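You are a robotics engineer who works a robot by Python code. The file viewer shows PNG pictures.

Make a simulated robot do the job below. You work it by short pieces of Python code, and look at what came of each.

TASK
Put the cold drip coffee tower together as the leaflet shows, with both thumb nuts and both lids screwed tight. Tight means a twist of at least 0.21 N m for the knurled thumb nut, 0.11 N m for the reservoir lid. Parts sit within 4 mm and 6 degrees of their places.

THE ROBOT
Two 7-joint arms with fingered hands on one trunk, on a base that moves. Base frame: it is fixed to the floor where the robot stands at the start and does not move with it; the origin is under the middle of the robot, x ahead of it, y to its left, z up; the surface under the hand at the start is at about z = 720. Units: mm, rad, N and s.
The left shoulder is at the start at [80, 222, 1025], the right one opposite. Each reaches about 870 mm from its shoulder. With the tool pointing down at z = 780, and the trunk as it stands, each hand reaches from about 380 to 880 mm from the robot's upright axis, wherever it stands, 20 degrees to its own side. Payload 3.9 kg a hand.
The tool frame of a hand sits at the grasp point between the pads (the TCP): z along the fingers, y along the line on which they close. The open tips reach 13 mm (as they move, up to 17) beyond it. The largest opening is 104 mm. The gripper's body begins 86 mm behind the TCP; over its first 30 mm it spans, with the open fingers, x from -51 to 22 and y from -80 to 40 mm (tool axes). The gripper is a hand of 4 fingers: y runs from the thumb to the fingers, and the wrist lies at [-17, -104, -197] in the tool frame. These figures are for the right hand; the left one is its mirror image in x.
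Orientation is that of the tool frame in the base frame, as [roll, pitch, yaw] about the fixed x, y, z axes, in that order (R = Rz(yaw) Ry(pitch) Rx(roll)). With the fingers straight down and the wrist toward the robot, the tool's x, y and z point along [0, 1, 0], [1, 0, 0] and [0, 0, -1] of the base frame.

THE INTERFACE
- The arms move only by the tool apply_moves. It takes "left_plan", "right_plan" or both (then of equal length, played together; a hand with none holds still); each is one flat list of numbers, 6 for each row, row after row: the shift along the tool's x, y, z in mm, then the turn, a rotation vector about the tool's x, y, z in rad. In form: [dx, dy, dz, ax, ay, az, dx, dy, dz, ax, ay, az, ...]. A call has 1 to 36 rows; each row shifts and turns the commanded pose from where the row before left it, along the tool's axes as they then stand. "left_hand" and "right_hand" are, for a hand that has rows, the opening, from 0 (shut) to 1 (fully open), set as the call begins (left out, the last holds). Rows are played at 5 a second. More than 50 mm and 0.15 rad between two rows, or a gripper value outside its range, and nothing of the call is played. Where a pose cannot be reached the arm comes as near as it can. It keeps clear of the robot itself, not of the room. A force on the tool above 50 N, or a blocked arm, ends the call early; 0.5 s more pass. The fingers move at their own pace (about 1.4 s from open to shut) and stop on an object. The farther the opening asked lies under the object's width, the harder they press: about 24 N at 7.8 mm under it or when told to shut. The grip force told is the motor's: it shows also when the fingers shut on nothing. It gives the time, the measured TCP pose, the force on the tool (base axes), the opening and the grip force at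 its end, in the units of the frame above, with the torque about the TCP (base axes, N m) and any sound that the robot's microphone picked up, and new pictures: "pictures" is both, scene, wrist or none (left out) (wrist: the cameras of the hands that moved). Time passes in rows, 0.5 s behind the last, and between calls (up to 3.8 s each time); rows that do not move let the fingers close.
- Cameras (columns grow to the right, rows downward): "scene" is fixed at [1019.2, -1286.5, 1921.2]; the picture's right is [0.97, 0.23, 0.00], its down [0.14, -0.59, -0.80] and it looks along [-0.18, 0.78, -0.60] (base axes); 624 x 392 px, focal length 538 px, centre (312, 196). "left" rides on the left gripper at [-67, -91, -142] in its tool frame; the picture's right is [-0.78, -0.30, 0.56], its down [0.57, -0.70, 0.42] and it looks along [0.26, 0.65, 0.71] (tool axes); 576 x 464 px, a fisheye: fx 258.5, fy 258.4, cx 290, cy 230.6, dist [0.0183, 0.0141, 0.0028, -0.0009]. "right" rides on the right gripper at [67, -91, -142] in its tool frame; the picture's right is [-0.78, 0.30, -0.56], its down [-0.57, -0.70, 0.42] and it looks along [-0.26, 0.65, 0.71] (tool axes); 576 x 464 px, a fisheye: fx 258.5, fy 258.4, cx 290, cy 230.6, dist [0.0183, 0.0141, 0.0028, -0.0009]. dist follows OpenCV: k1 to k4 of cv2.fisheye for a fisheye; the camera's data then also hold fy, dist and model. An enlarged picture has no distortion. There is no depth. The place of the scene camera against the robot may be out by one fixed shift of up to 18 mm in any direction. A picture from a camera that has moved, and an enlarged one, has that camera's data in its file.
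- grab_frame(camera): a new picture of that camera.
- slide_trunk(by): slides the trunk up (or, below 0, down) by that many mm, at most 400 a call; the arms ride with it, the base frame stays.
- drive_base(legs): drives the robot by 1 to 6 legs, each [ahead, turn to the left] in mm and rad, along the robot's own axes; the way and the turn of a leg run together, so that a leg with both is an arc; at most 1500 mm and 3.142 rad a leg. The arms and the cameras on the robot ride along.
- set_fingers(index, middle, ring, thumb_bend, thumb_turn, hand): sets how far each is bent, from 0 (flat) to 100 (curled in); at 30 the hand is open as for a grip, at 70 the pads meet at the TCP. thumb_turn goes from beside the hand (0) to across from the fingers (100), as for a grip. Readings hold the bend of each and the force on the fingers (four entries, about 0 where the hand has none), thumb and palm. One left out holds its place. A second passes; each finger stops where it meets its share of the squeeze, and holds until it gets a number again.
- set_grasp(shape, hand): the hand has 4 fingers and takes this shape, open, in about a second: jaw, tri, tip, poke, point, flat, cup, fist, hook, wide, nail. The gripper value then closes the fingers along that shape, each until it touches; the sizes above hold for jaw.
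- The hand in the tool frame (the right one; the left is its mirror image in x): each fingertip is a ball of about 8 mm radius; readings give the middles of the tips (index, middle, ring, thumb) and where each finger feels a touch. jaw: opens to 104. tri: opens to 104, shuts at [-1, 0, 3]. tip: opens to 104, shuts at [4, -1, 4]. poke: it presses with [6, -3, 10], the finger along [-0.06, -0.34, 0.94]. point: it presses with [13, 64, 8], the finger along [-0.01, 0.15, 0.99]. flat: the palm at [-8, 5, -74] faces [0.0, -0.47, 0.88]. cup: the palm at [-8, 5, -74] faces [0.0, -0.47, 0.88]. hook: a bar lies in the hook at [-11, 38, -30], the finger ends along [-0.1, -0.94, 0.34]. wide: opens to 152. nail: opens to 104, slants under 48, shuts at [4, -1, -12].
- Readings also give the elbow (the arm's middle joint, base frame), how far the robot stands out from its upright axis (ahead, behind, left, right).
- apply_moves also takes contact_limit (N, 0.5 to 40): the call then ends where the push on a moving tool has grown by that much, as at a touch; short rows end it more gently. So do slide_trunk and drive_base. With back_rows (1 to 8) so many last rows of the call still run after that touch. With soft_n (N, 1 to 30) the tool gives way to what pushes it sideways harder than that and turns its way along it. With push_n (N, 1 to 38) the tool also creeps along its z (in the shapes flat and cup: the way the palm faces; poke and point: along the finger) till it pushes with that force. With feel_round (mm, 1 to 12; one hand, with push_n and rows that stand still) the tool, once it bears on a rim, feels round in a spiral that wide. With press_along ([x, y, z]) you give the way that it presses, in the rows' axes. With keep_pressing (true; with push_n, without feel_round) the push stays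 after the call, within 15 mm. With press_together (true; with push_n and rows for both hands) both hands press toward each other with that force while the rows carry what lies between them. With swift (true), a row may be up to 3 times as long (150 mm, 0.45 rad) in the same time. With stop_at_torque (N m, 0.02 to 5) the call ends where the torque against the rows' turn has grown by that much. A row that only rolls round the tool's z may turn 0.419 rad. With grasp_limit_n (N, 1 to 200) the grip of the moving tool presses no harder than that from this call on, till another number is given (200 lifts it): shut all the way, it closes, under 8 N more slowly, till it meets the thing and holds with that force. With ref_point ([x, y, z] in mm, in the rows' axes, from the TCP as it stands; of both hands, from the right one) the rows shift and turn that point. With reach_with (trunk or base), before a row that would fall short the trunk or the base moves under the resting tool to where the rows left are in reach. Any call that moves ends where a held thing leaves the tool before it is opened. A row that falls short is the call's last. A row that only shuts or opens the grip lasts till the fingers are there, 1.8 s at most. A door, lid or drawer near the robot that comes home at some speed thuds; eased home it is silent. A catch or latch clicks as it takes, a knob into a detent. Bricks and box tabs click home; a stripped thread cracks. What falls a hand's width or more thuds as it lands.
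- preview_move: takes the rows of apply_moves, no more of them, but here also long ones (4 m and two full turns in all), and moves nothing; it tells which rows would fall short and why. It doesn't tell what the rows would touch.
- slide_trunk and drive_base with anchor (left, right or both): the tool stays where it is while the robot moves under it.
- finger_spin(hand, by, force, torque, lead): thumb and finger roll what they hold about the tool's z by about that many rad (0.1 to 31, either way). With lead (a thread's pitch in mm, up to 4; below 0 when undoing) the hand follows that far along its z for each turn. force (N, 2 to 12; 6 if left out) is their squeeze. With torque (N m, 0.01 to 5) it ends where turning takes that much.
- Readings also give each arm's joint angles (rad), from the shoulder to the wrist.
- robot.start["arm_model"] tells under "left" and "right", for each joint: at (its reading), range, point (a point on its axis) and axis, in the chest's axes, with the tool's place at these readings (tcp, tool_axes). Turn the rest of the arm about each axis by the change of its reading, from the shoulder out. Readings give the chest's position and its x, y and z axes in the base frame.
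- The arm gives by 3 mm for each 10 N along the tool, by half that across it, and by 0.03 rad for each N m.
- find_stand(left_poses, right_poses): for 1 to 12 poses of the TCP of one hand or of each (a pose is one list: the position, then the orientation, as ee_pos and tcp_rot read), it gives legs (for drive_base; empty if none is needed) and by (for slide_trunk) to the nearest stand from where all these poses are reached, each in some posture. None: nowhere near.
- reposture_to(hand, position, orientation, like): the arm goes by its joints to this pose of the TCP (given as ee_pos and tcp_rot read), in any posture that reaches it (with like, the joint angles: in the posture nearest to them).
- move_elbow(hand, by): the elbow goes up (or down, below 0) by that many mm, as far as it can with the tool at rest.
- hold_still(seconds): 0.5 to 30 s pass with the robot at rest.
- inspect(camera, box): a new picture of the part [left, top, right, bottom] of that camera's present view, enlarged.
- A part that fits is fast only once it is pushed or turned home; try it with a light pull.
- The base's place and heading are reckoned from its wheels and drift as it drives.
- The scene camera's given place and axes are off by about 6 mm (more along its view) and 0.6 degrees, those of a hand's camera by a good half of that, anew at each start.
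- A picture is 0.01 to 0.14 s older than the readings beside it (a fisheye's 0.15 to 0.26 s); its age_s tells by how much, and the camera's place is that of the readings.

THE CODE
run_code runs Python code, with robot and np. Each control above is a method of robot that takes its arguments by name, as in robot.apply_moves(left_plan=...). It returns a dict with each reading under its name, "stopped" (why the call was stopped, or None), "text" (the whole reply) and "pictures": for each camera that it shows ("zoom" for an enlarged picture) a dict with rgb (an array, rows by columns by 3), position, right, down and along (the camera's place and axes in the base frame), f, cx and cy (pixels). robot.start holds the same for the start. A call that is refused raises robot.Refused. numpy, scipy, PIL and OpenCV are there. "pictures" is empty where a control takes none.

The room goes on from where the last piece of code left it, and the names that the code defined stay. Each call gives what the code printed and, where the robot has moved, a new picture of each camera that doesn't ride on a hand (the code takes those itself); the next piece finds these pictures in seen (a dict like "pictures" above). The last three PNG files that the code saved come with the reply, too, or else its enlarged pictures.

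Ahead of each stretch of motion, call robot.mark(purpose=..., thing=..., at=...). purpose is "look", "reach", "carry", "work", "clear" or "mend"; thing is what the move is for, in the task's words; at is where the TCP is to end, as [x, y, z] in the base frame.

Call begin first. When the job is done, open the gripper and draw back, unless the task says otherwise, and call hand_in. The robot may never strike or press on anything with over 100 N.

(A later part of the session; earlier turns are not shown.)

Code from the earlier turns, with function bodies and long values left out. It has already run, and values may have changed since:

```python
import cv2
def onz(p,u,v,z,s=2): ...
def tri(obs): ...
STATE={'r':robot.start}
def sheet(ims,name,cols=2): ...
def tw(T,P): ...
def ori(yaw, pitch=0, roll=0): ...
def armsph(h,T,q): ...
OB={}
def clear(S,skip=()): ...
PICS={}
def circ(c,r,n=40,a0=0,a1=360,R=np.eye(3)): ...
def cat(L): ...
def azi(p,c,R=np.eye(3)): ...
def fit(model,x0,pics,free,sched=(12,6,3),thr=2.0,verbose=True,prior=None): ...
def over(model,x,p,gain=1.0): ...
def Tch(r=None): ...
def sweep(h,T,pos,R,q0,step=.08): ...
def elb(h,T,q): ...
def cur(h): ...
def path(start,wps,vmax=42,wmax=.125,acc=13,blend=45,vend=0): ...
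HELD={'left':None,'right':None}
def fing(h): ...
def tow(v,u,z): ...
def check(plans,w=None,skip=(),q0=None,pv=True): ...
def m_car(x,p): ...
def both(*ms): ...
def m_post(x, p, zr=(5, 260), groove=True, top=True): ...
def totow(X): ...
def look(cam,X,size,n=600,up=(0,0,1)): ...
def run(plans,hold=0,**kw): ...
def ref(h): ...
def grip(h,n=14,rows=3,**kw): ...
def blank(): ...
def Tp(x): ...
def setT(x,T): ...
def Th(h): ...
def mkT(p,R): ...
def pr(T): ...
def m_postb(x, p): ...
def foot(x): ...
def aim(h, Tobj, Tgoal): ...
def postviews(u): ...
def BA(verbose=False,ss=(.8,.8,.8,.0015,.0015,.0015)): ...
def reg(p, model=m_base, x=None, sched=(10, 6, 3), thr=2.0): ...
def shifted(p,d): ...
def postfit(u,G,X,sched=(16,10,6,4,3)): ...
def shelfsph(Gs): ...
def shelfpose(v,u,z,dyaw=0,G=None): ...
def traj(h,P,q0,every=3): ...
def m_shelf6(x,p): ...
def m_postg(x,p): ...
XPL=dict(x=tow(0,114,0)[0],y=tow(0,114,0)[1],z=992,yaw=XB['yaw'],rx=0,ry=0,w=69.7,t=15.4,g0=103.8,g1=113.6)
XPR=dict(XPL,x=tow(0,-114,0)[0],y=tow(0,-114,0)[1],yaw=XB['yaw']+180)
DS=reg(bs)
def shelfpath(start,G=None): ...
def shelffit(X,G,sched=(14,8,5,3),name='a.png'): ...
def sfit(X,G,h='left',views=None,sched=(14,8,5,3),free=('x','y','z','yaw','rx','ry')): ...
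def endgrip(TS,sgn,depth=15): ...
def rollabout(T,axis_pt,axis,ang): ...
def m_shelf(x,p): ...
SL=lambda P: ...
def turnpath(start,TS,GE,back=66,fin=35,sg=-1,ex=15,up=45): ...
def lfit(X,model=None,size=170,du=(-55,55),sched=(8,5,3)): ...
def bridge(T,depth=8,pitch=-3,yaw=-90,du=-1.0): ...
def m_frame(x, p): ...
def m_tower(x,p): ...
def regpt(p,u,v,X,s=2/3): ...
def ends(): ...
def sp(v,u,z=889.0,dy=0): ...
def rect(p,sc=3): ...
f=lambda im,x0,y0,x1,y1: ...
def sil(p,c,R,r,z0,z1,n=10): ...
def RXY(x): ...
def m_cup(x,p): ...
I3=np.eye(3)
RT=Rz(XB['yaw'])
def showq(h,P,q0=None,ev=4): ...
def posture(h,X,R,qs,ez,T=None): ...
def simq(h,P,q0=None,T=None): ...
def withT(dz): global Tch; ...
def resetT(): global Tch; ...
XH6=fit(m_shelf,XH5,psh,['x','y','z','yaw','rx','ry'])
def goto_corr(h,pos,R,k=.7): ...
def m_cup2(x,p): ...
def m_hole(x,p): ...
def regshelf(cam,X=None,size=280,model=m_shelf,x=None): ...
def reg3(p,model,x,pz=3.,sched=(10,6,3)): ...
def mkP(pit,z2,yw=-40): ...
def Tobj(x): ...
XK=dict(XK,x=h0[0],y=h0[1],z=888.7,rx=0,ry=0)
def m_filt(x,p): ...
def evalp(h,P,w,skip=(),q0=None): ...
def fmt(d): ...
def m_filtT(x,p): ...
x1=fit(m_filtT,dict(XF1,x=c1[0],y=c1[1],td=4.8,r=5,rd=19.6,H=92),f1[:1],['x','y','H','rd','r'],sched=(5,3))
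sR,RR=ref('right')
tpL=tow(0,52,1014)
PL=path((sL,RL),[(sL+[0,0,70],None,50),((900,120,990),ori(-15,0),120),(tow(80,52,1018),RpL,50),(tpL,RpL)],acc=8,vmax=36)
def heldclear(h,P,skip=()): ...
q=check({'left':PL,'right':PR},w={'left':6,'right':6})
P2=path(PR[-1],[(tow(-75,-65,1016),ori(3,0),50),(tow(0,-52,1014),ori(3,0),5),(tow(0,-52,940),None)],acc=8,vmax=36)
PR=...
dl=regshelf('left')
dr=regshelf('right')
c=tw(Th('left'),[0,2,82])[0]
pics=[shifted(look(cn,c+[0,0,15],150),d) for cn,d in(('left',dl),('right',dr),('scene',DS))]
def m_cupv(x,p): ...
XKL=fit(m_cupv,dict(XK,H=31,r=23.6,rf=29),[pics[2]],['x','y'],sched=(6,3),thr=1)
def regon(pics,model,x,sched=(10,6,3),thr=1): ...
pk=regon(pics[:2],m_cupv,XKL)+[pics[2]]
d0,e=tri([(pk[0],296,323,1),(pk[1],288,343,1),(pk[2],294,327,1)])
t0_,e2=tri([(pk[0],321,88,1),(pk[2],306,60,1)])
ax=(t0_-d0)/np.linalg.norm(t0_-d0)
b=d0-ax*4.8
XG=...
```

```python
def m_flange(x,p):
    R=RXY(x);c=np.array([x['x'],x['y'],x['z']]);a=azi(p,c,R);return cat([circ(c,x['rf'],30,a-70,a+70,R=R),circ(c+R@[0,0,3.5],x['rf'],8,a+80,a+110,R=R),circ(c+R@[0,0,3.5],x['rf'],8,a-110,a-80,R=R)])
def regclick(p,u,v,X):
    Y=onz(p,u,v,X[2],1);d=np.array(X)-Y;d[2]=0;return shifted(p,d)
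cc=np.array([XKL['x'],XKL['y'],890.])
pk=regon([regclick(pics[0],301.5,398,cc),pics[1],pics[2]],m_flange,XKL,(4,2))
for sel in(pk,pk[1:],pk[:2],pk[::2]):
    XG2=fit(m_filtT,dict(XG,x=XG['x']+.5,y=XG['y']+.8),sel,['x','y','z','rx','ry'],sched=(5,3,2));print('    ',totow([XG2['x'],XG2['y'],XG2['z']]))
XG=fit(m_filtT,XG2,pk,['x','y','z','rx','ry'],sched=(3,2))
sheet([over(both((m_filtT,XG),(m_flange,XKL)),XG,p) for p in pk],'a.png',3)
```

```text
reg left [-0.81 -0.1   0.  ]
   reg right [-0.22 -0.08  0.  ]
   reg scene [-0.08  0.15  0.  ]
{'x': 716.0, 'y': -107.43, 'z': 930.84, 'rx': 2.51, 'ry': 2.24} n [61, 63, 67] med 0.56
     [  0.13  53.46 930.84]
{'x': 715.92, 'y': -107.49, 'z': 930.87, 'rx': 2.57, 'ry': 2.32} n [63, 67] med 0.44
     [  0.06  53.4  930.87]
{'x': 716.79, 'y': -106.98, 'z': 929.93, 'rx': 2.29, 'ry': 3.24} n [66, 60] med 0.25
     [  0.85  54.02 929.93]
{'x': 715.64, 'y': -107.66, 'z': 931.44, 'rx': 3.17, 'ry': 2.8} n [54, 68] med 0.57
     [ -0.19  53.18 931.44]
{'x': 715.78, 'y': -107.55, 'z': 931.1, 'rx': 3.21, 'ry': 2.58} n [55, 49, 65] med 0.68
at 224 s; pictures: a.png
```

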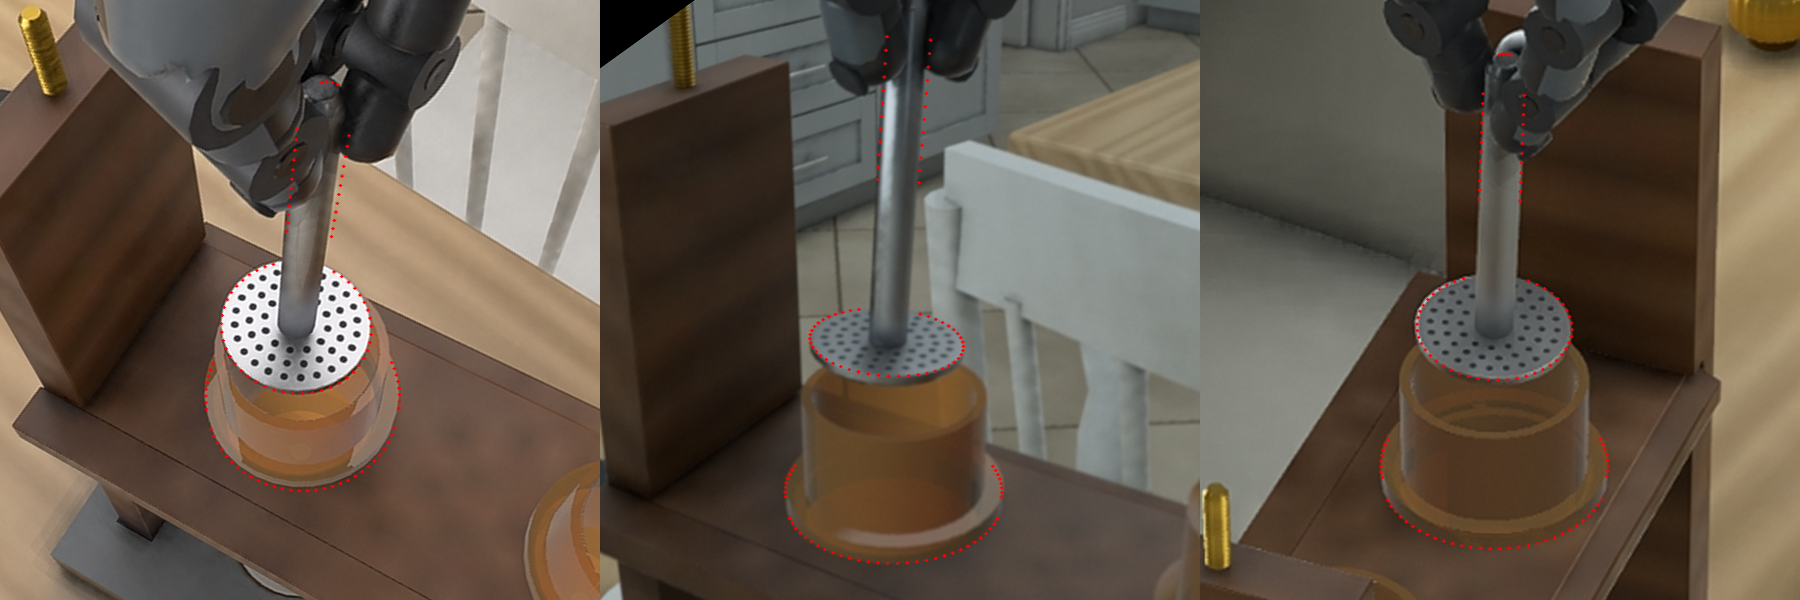

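```python
To=Tobj(dict(x=715.95,y=-107.45,z=930.9,rx=2.5,ry=2.4))
p1,R1=aim('left',To,mkT([XKL['x'],XKL['y'],924],I3));p2=p1-[0,0,78]
P=path(ref('left'),[(p1,R1,3),(p2,R1)],vmax=9,wmax=.05,acc=5)
check({'left':P},w={'left':6},skip=('shelf','carL','cupL'),pv=False)
robot.mark(purpose='carry',thing='first filter',at=list(p2+[0,0,8]))
r=run({'left':P},contact_limit=2.5);fing('left');print('bottom z about',924+r['left_ee_pos'][2]-p1[2])
c=tow(0,52,905)
pics=[shifted(look(cn,c,160),d_) for cn,d_ in(('left',dl),('right',dr),('scene',DS))]
sheet(pics,'a.png',3)
```

```text
rows 12 {('left', 'hand'): (10, 'postL', 20, 'row 10'), ('left', 'arm'): (93, 'sheet', 15, 'row 12'), ('left', 'held'): (34, 'postL', 3, 'row 1')} between arms 108
   left end q [ 1.07  0.59 -1.47  1.81  0.4  -1.33  1.69] elbow [ 601.  288. 1173.] limit margin 0.55
t 228.2 stopped stopped in row 12 (left hand): the force on the tool changed by as much as was asked; the commanded pose now lies on the row's line, as far along as the tool got
  left [713.5, -108.2, 932.3] yaw/pitch/roll -14.8 2.8 -1.4 F [-1.0, -0.3, 0.5] M [0.01, 0.02, -0.04] w 0.3 gf 8.8 
    q [1.066, 0.585, -1.456, 1.803, 0.407, -1.335, 1.681] elbow [601.3, 285.5, 1173.1]
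   {'left_touch': [[-3.9, 7.0, 4.5], [5.2, 0.3, 1.3], None, [-1.4, -1.5, 3.3]], 'stopped in row 12 (left hand)': "the force on the tool changed by as much as was asked; the commanded pose now lies on the row's line, as far along as the tool got"}
left tips [[-8.4, 11.4, 3.6], [11.0, 2.1, 1.1], [29.9, -5.0, -64.4], [-0.8, -8.1, 3.1]] ff [7.5, 0.6, 0.0, 0.1, 7.5, 0.1] bend [68.0, 72.0, 100.0, 70.0, 100.0] tri
bottom z about 849.1386893298513
at 228 s; pictures: scene, a.png
```

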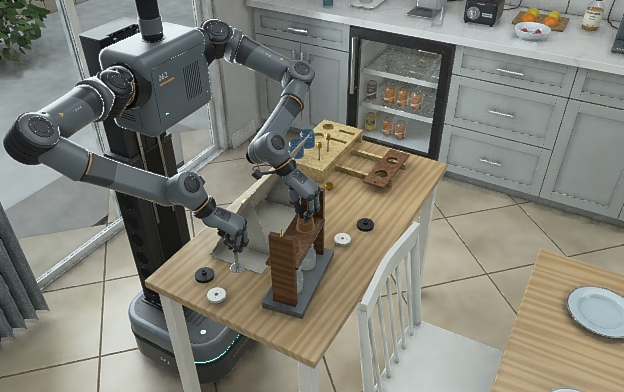

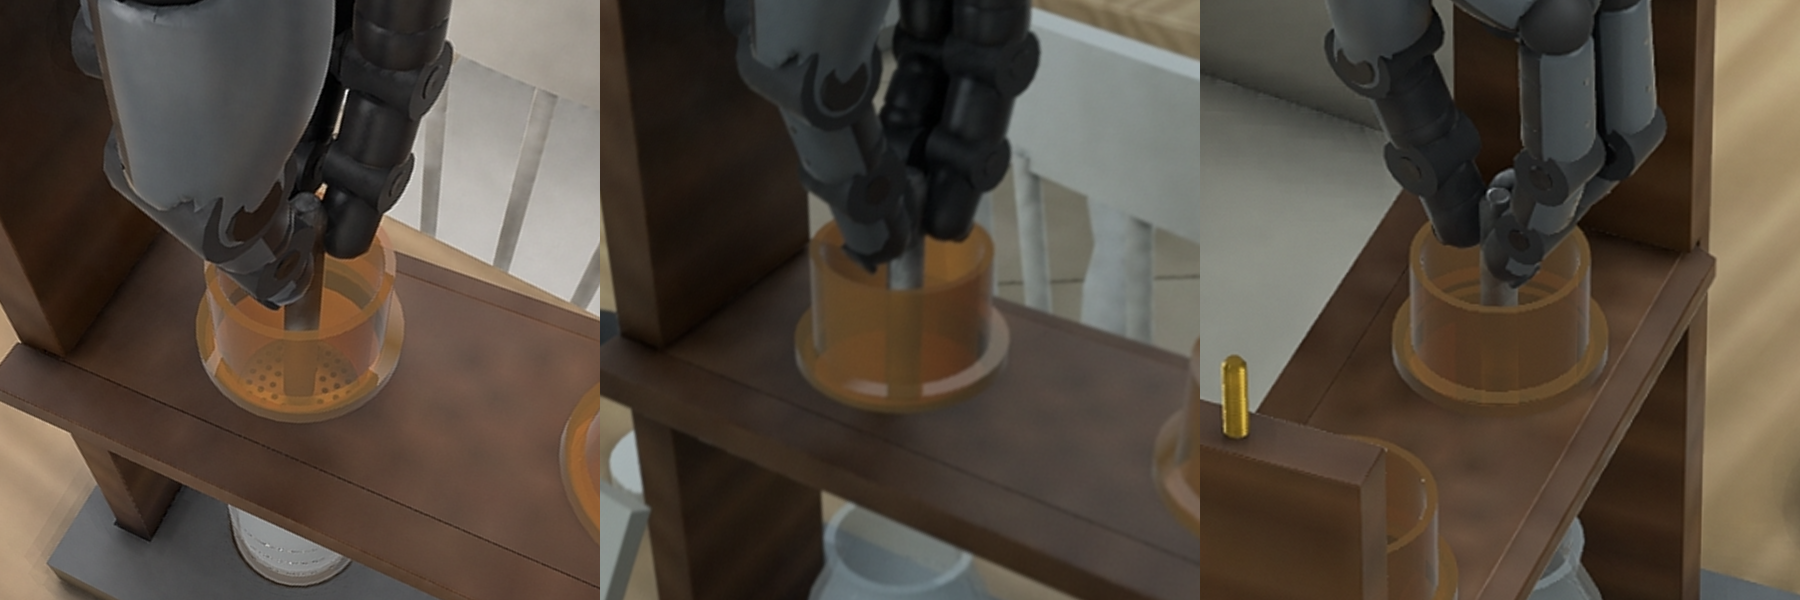

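```python
def m_disc(x,p):
    R=RXY(x);c=np.array([x['x'],x['y'],x['z']]);a=azi(p,c,R)   # c: centre of the top face
    return cat([circ(c,x['r'],30,a+85,a+275,R=R),circ(c-R@[0,0,x['t']],x['r'],24,a-75,a+75,R=R)])
XD1=dict(x=806,y=44,z=736.5,r=27,t=9,rx=0,ry=0);XD2=dict(XD1,x=486,y=-284)
d1=[shifted(look('scene',(806,44,730),90),DS)];d2=[shifted(look('scene',(486,-284,730),90),DS),shifted(look('right',(486,-284,730),90),dr)]
XD2=fit(m_disc,XD2,d2,['x','y','z','r','t'],sched=(14,8,4));XD1=fit(m_disc,dict(XD2,x=806,y=44),d1,['x','y'],sched=(14,8,4))
old=[cv2.resize(p['rgb'],(600,600)) for p in PICS['disc1'][:8]]
sheet([over(m_disc,XD1,d1[0])]+[over(m_disc,XD2,p) for p in d2]+old[-3:],'a.png',3)
```

```text
{'x': 486.45, 'y': -284.4, 'z': 736.28, 'r': 26.99, 't': 9.06} n [53, 54] med 0.58
{'x': 803.63, 'y': 39.45} n [54] med 0.18
at 228 s; pictures: a.png
```

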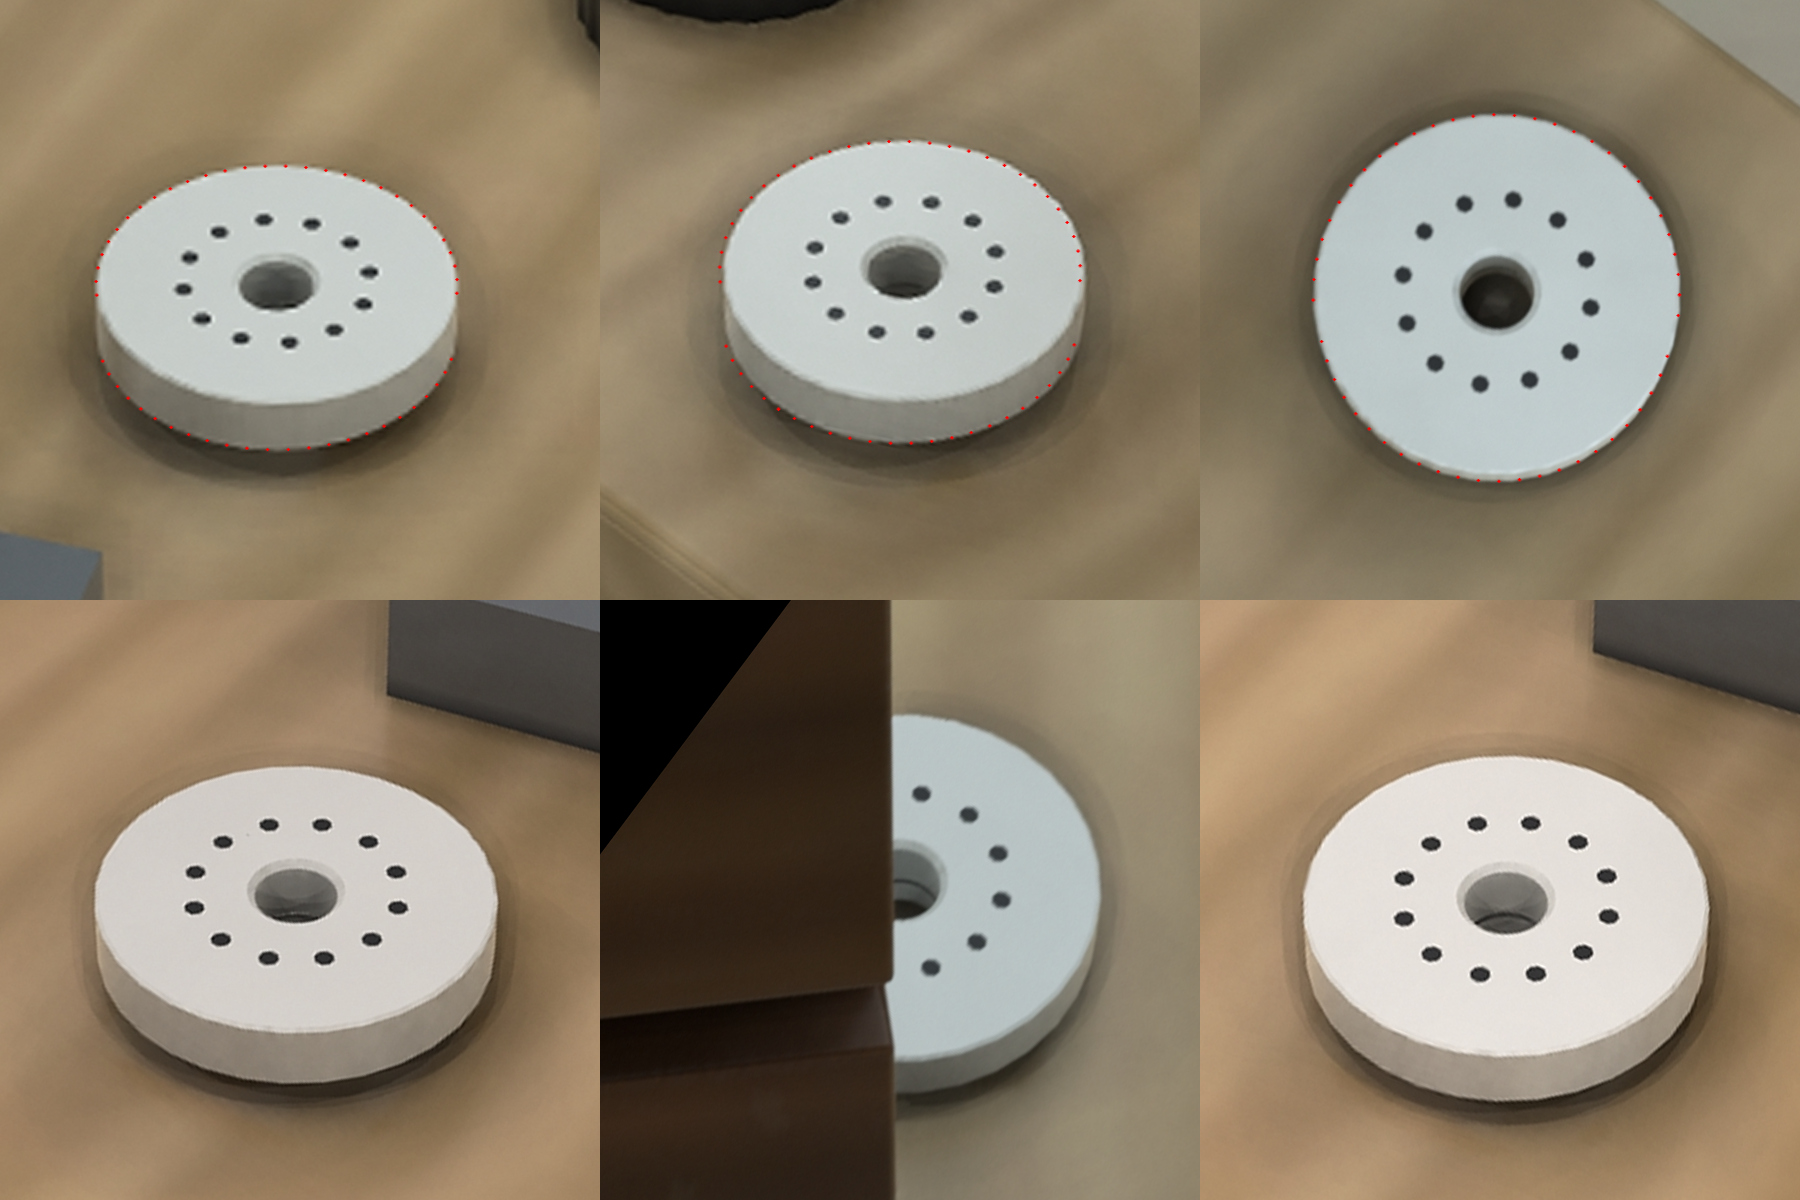

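```python
HELD['left']=None;OB['stemL']=(tow(0,52,930),RT,(5,5,12));OB['disc1']=((803.6,39.5,729),I3,(25,25,8))
sL,RL=cur('left');sR,RR=ref('right');RgL=ori(-50,0);gL=np.array([803.6,39.5,735.3])-RgL@[0.5,1.5,0]
PL=[(sL,RL)]*2+path((sL,RL),[(sL+[0,0,45],None,25),(tow(125,70,965),ori(-30,0),60),(gL+[25,-5,130],RgL,60),(gL+[0,0,42],RgL)],acc=10)
RpR=ori(3,0);tpR=tow(0,-52,1013)
PR=[(sR,RR)]*6+path((sR,RR),[(tow(-80,-68,1016),RpR,50),(tpR,RpR)],acc=7,vmax=30)
q=check({'left':PL,'right':PR},w={'left':18,'right':6},skip=('cupL','stemL'));showq('left',PL,None,5)
check({'left':PL[-6:]+path(PL[-1],[(gL,None)])},w={'left':76},skip=('disc1',),q0=q)
```

```text
rows 18 {('left', 'hand'): (10, 'postL', 20, 'row 1'), ('left', 'arm'): (12, 'sheet', 12, 'row 17'), ('right', 'hand'): (12, 'postR', 26, 'row 13'), ('right', 'arm'): (176, 'studR', 15, 'row 18'), ('right', 'held'): (9, 'cupR', 3, 'row 16')} between arms 110
   left end q [ 0.84  0.83 -1.49  1.45  0.62 -0.4   0.76] elbow [ 569.  376. 1150.] limit margin 0.64
   right end q [ 1.31  1.28 -1.59  2.1   0.83 -0.78  1.13] elbow [ 316. -418. 1310.] limit margin 0.13
   every row is in reach
     5 [ 725. -108.  974.] [ 1.12  0.63 -1.39  1.85  0.5  -1.36  1.61] [ 608.  292. 1193.]
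     10 [834. -28. 910.] [ 1.08  0.82 -1.43  1.58  0.77 -0.72  0.91] [ 602.  347. 1206.]
     15 [807.  39. 793.] [ 0.87  0.85 -1.5   1.48  0.66 -0.42  0.75] [ 574.  379. 1161.]
     17 [802.  40. 777.] [ 0.84  0.83 -1.49  1.45  0.62 -0.4   0.76] [ 569.  376. 1150.]
rows 10 {('left', 'hand'): (36, 'base', 42, 'row 9'), ('left', 'arm'): (-14, 'sheet', 11, 'row 10')} between arms 300
   left end q [ 0.8   0.73 -1.5   1.28  0.59 -0.33  0.76] elbow [ 562.  356. 1126.] limit margin 0.92
at 228 s; pictures: scene
```

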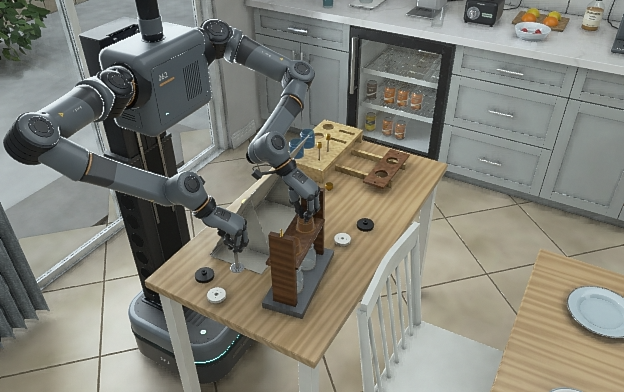

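```python
def armclear(h,P,q0=None,skip=()):
    Q,em=simq(h,P,q0);T=Tch();return min(clear(armsph(h,T,q),skip)[:2] for q in Q)
for yaw in(-70,-85,-100,-115):
    RgL=ori(yaw,0);gL=np.array([803.6,39.5,735.3])-RgL@[0.5,1.5,0]
    P=path((sL,RL),[(sL+[0,0,45],None,25),(tow(125,70,965),ori(-40,0),60),(gL+[25,-5,130],RgL,60),(gL+[0,0,42],RgL,1),(gL,RgL)],acc=10)
    print(yaw,fmt(evalp('left',P,76,('disc1','cupL','stemL'))),armclear('left',P))
```

```text
-70 J4 1.85 J6 0.31 dq 0.27 lim 0.64 cl 11 em 0.0007 q [ 0.94  0.71 -1.55  1.22  1.56 -0.31 -0.35] el [ 584.  335. 1153.] (10, 'sheet')
-85 J4 1.85 J6 0.54 dq 0.34 lim 0.63 cl 11 em 0.0009 q [ 0.89  0.62 -1.32  1.03  1.88 -0.6  -1.01] el [ 578.  317. 1136.] (15, 'sheet')
-100 J4 1.85 J6 0.58 dq 0.31 lim 0.63 cl 11 em 0.0005 q [ 0.91  0.47 -1.2   0.75  1.97 -0.87 -1.43] el [ 578.  274. 1129.] (21, 'sheet')
-115 J4 1.85 J6 0.61 dq 0.3 lim 0.33 cl 11 em 0.0465 q [ 0.91  0.26 -0.77  0.45  1.59 -1.19 -1.73] el [ 567.  221. 1120.] (23, 'sheet')
at 228 s; pictures: none, as the robot has not moved
```

```python
RgL=ori(-92,0);gL=np.array([803.6,39.5,735.3])-RgL@[0.5,1.5,0];T=Tch()
S=sweep('left',T,gL,RgL,np.array([.89,.62,-1.32,1.03,1.88,-.6,-1.01]))
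for q in S[::5]: print(q,elb('left',T,q).round(),clear(armsph('left',T,q)))
print(armsph('left',T,S[0])[:,3])
PL=[(sL,RL)]*2+path((sL,RL),[(sL+[0,0,45],None,25),(tow(125,70,965),ori(-42,0),60),(gL+[25,-5,130],ori(-82,0),60),(gL+[0,0,42],RgL)],acc=10)
q=check({'left':PL,'right':PR},w={'left':18,'right':6},skip=('cupL','stemL'));showq('left',PL,None,3)
```

```text
[ 1.18  0.48 -1.89  0.75  2.8  -0.63 -1.56] [ 604.  253. 1181.] (47, 'sheet', 11)
[ 1.1   0.54 -1.69  0.82  2.5  -0.63 -1.43] [ 600.  272. 1170.] (41, 'sheet', 11)
[ 1.    0.56 -1.48  0.88  2.21 -0.66 -1.31] [ 591.  289. 1153.] (31, 'sheet', 10)
[ 0.89  0.56 -1.25  0.91  1.93 -0.73 -1.22] [ 578.  301. 1131.] (16, 'sheet', 10)
[ 0.77  0.51 -1.    0.93  1.67 -0.83 -1.17] [ 560.  303. 1106.] (-1, 'sheet', 10)
[ 0.68  0.42 -0.74  0.92  1.42 -0.94 -1.18] [ 541.  293. 1082.] (-17, 'sheet', 10)
[ 0.61  0.31 -0.48  0.9   1.18 -1.06 -1.22] [ 524.  274. 1064.] (-28, 'sheet', 10)
[ 0.59  0.17 -0.22  0.86  0.94 -1.16 -1.3 ] [ 510.  247. 1055.] (-34, 'sheet', 10)
[ 0.61  0.05  0.05  0.82  0.71 -1.23 -1.39] [ 503.  219. 1055.] (-34, 'sheet', 10)
[ 0.66 -0.06  0.33  0.77  0.47 -1.27 -1.49] [ 502.  192. 1062.] (-29, 'sheet', 10)
[ 0.74 -0.14  0.61  0.72  0.24 -1.29 -1.59] [ 507.  170. 1076.] (-20, 'sheet', 10)
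[ 0.84 -0.19  0.91  0.67  0.02 -1.28 -1.68] [ 515.  154. 1092.] (-9, 'sheet', 10)
[ 0.95 -0.21  1.2   0.62 -0.21 -1.25 -1.76] [ 526.  145. 1109.] (3, 'sheet', 10)
[ 1.04 -0.19  1.5   0.56 -0.44 -1.21 -1.83] [ 537.  142. 1125.] (14, 'sheet', 10)
[ 1.12 -0.16  1.79  0.52 -0.68 -1.15 -1.88] [ 548.  144. 1139.] (23, 'sheet', 10)
[ 1.19 -0.11  2.09  0.48 -0.93 -1.1  -1.92] [ 558.  149. 1150.] (31, 'sheet', 10)
[ 1.24 -0.06  2.37  0.45 -1.19 -1.04 -1.94] [ 566.  155. 1158.] (37, 'sheet', 10)
[58.   58.   58.   58.   58.   58.   52.   51.11 50.22 49.33 48.44 47.56 46.67 45.78 44.89 44.  ]
rows 19 {('left', 'hand'): (10, 'postL', 20, 'row 1'), ('left', 'arm'): (45, 'sheet', 11, 'row 19'), ('right', 'hand'): (12, 'postR', 26, 'row 13'), ('right', 'arm'): (176, 'studR', 15, 'row 18'), ('right', 'held'): (9, 'cupR', 3, 'row 16')} between arms 110
   left end q [ 0.94  0.7  -1.31  1.14  1.91 -0.7  -1.06] elbow [ 587.  331. 1158.] limit margin 0.64
   right end q [ 1.31  1.28 -1.59  2.1   0.83 -0.78  1.13] elbow [ 316. -418. 1310.] limit margin 0.13
   every row is in reach
     3 [ 714. -108.  940.] [ 1.07  0.6  -1.45  1.82  0.42 -1.35  1.67] [ 602.  289. 1176.]
     6 [ 756. -108.  973.] [ 1.14  0.67 -1.39  1.78  0.56 -1.19  1.43] [ 611.  299. 1204.]
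     9 [834. -93. 955.] [ 1.21  0.7  -1.42  1.5   0.91 -0.78  0.82] [ 616.  300. 1224.]
     12 [834. -22. 905.] [ 1.17  0.84 -1.48  1.5   1.36 -0.54  0.1 ] [ 609.  344. 1230.]
     15 [820.  36. 837.] [ 1.03  0.83 -1.37  1.33  1.84 -0.64 -0.77] [ 597.  354. 1196.]
     18 [805.  41. 782.] [ 0.94  0.71 -1.31  1.16  1.9  -0.69 -1.04] [ 588.  334. 1161.]
     19 [803.  41. 777.] [ 0.94  0.7  -1.31  1.14  1.91 -0.7  -1.06] [ 587.  331. 1158.]
at 228 s; pictures: scene
```

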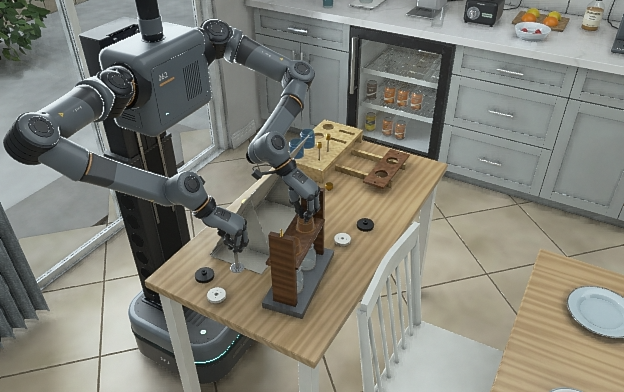

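```python
PL=PL[1:]
print(check({'left':PL,'right':PR},w={'left':75,'right':6},skip=('cupL','stemL'),pv=False) and '')
robot.mark(purpose='carry',thing='second filter',at=list(tpR))
r=run({'left':PL,'right':PR},hold=1,left_hand=0.72);fing('right')
dr=regshelf('right');print(dr)
c=tw(Th('right'),[-1.5,0,83])[0];h0=tow(0.3,-51.8,888.7)
pics=[shifted(look(cn,c+[0,0,10],150),d) for cn,d in(('left',np.zeros(3)),('right',dr),('scene',DS))]
XG=dict(XG,x=c[0],y=c[1],z=c[2],rx=0,ry=0);XKR=dict(XKL,x=h0[0],y=h0[1])
pd=look('left',(803.6,39.5,730),110);pz=shifted(look('scene',tow(0,52,915),130),DS)
sheet([over(both((m_filtT,XG),(m_cupv,XKR)),XG,p) for p in pics]+[over(m_disc,XD1,pd),pz,look('right',tow(0,52,915),130)],'a.png',3)
```

```text
rows 18 {('left', 'hand'): (11, 'postL', 20, 'row 1'), ('left', 'arm'): (45, 'sheet', 11, 'row 18'), ('right', 'hand'): (12, 'postR', 26, 'row 13'), ('right', 'arm'): (176, 'studR', 15, 'row 18'), ('right', 'held'): (9, 'cupR', 3, 'row 16')} between arms 110
   left end q [ 0.94  0.7  -1.31  1.14  1.91 -0.7  -1.06] elbow [ 587.  331. 1158.] limit margin 0.64
   right end q [ 1.31  1.28 -1.59  2.1   0.83 -0.78  1.13] elbow [ 316. -418. 1310.] limit margin 0.13

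t 233.7 stopped None
  left [801.6, 42.5, 777.8] yaw/pitch/roll -91.7 0.1 -0.3 F [-0.1, 0.6, 0.6] M [-0.01, 0.01, 0.0] w 77.0 gf 0.1 
    q [0.913, 0.703, -1.274, 1.154, 1.869, -0.712, -1.042] elbow [585.1, 335.3, 1154.0]
  right [703.6, -211.8, 1013.2] yaw/pitch/roll 3.0 -0.1 -0.1 F [0.2, 0.0, -0.3] M [-0.01, 0.03, 0.02] w 0.3 gf 6.3 
    q [1.312, 1.276, -1.583, 2.101, 0.836, -0.787, 1.124] elbow [317.0, -414.5, 1309.9]
   miss [-1.55  1.48  0.5 ] [-0.14  0.29  0.34]
   miss [2.   0.11 0.2 ] [-0.12  0.09 -0.01]
   {'right_touch': [[3.1, 4.2, 4.2], [-5.7, 3.1, 3.9], None, [-0.5, -3.0, 2.9]]}
right tips [[6.9, 7.8, 4.8], [-11.0, 4.6, 3.8], [-30.1, -5.1, -63.3], [0.4, -9.0, 2.5]] ff [3.2, 4.3, 0.0, 0.0, 5.7, 0.1] bend [70.0, 71.0, 100.0, 69.0, 100.0] tri
[ 0.16 -0.35  0.  ]
at 234 s; pictures: scene, a.png
```

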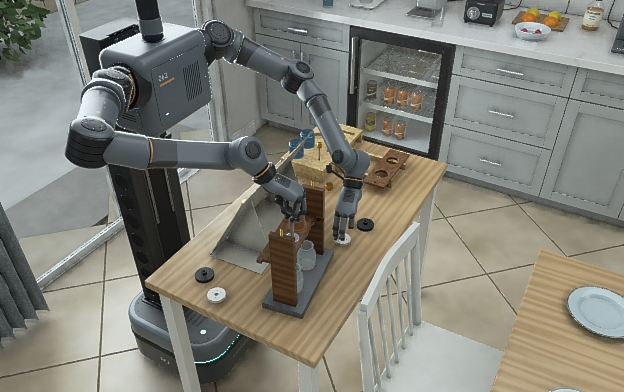

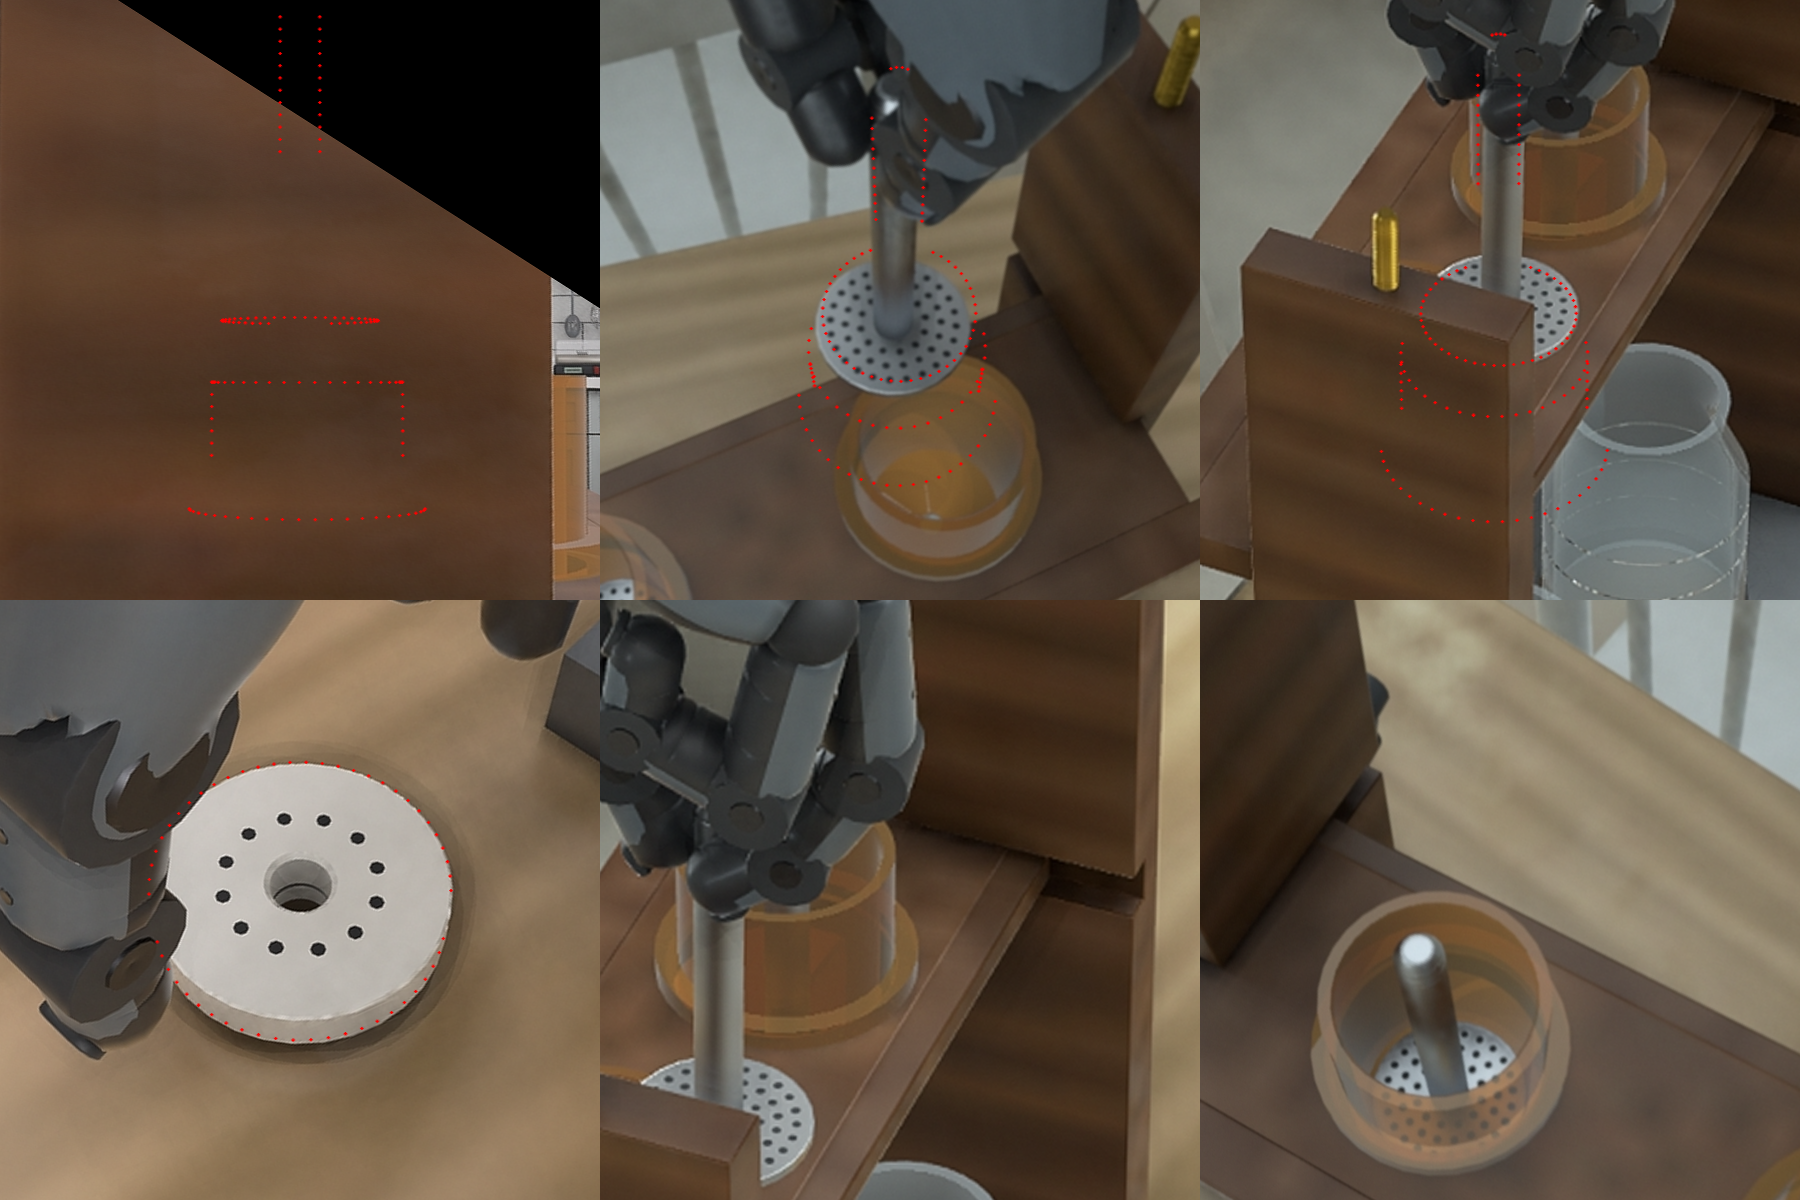

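```python
a=look('right',tow(-20,0,880),330,800);b=shifted(look('scene',tow(-10,0,880),330,800),DS);c_=look('left',tow(-10,0,860),330,800)
sheet([a,b,c_,look('right',tow(-30,52,910),120,800)],'a.png',2)
print(STATE['r']['text'][:1500])
```

```text
t: 233.7
left_ee_pos: [801.6, 42.5, 777.8]
left_tcp_rot: [3.139, 0.005, -0.029]
left_contact_force: [-0.1, 0.6, 0.6]
left_ft_torque: [-0.01, 0.01, 0.0]
left_grip_width: 77.0
left_gripper_force: 0.1
left_shape: tri
left_bend: [41.0, 41.0, 95.0, 40.0, 98.0]
left_finger forces: [0.0, 0.0, 0.0, 0.0, 0.0, 0.0]
left_fingertips: [[-11.0, 44.6, 4.3], [10.8, 44.3, 3.8], [30.3, -7.8, -53.9], [-1.0, -46.5, 2.9]]
left_joint angles: [0.913, 0.703, -1.274, 1.154, 1.869, -0.712, -1.042]
left_elbow: [585.1, 335.3, 1154.0]
right_ee_pos: [703.6, -211.8, 1013.2]
right_tcp_rot: [-3.14, 0.002, 1.623]
right_contact_force: [0.2, 0.0, -0.3]
right_ft_torque: [-0.01, 0.03, 0.02]
right_grip_width: 0.3
right_gripper_force: 6.3
right_shape: tri
right_bend: [70.0, 71.0, 100.0, 69.0, 100.0]
right_finger forces: [3.2, 4.3, 0.0, 0.0, 5.7, 0.1]
right_fingertips: [[6.9, 7.8, 4.8], [-11.0, 4.6, 3.8], [-30.1, -5.1, -63.3], [0.4, -9.0, 2.5]]
right_touch: [[3.1, 4.2, 4.2], [-5.7, 3.1, 3.9], -, [-0.5, -3.0, 2.9]]
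right_joint angles: [1.312, 1.276, -1.583, 2.101, 0.836, -0.787, 1.124]
right_elbow: [317.0, -414.5, 1309.9]
left joints allow a turn about the tool's z of: [0.524, -0.175]
right joints allow a turn about the tool's z of: [2.094, -0.524]
trunk travel left (down, up): [-729.0, 211.0]
robot x, y, heading: [184.1, 86.0, -0.289]
stands out: [658.0, 235.0, 419.0, 521.0]
chest position: [187.1, 86.8, 1273.7]
chest axes: [[0.9578, -0.2874, -0.0001], [0.2874, 0.9578, 0.0], [0.0001, -0.0001, 1.0]]
at 234 s; pictures: a.png
```

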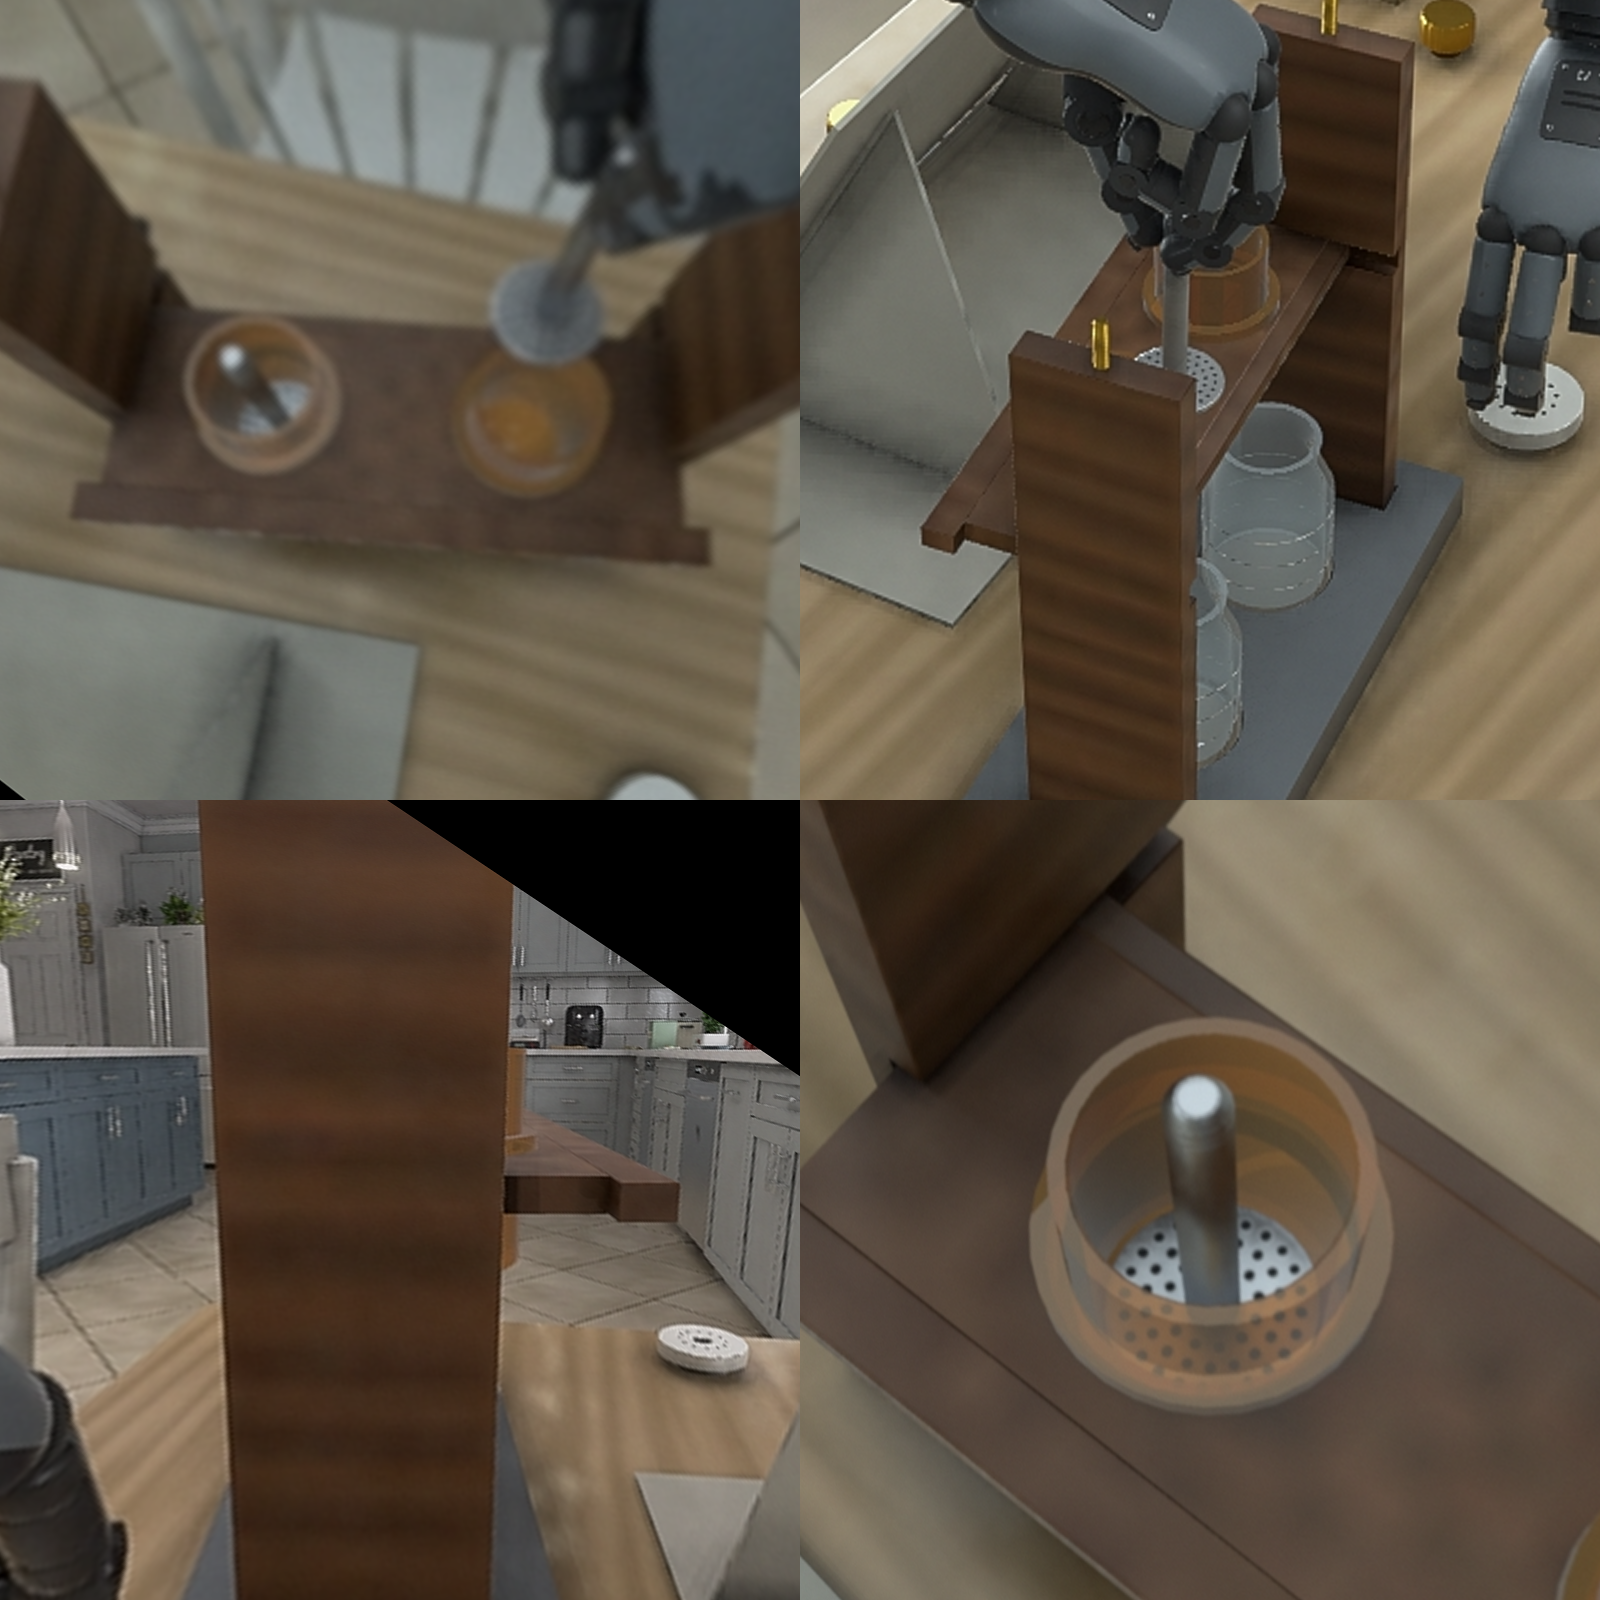

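```python
x0=dict(XH6);c0=tow(-25,0,888.7);x0.update(x=c0[0],y=c0[1])
dr=reg(look('right',tow(0,-114,950),150),m_postg,XPR);print(dr)
psh=[shifted(look('right',tow(-25,0,888),260),np.array([0,-.5,0])),shifted(look('scene',tow(-25,0,888),280),DS)]
XH7=fit(m_shelf,x0,psh,['x','y','z','yaw','rx','ry']);print(totow([XH7['x'],XH7['y'],XH7['z']]))
ppl=[look('left',tow(0,114,870),300),shifted(look('scene',tow(0,114,870),300),DS)];ppr=[look('right',tow(0,-114,930),200),shifted(look('scene',tow(0,-114,870),300),DS)]
xl=fit(m_postg,XPL,ppl,['x','y','rx','ry']);xr=fit(m_postg,XPR,ppr,['x','y','rx','ry'])
print(totow([xl['x'],xl['y'],992]),totow([xr['x'],xr['y'],992]))
sheet([over(m_shelf,XH7,psh[0]),over(m_shelf,XH7,psh[1]),over(m_postg,xl,ppl[0]),over(m_postg,xl,ppl[1]),over(m_postg,xr,ppr[0]),over(m_postg,xr,ppr[1])],'a.png',3)
```

```text
[ 1.95 -0.48  0.  ]
{'x': 682.14, 'y': -157.22, 'z': 886.22, 'yaw': -7.66, 'rx': 1.0, 'ry': 6.49} n [83, 103] med 0.48
[-26.68  -0.44 886.22]
{'x': 723.17, 'y': -46.86, 'rx': 0.7, 'ry': -0.09} n [100, 155] med 0.54
{'x': 691.25, 'y': -272.87, 'rx': -2.04, 'ry': -1.75} n [96, 146] med 0.93
[ -0.96 114.45 992.  ] [  -2.01 -113.8   992.  ]
at 234 s; pictures: a.png
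```

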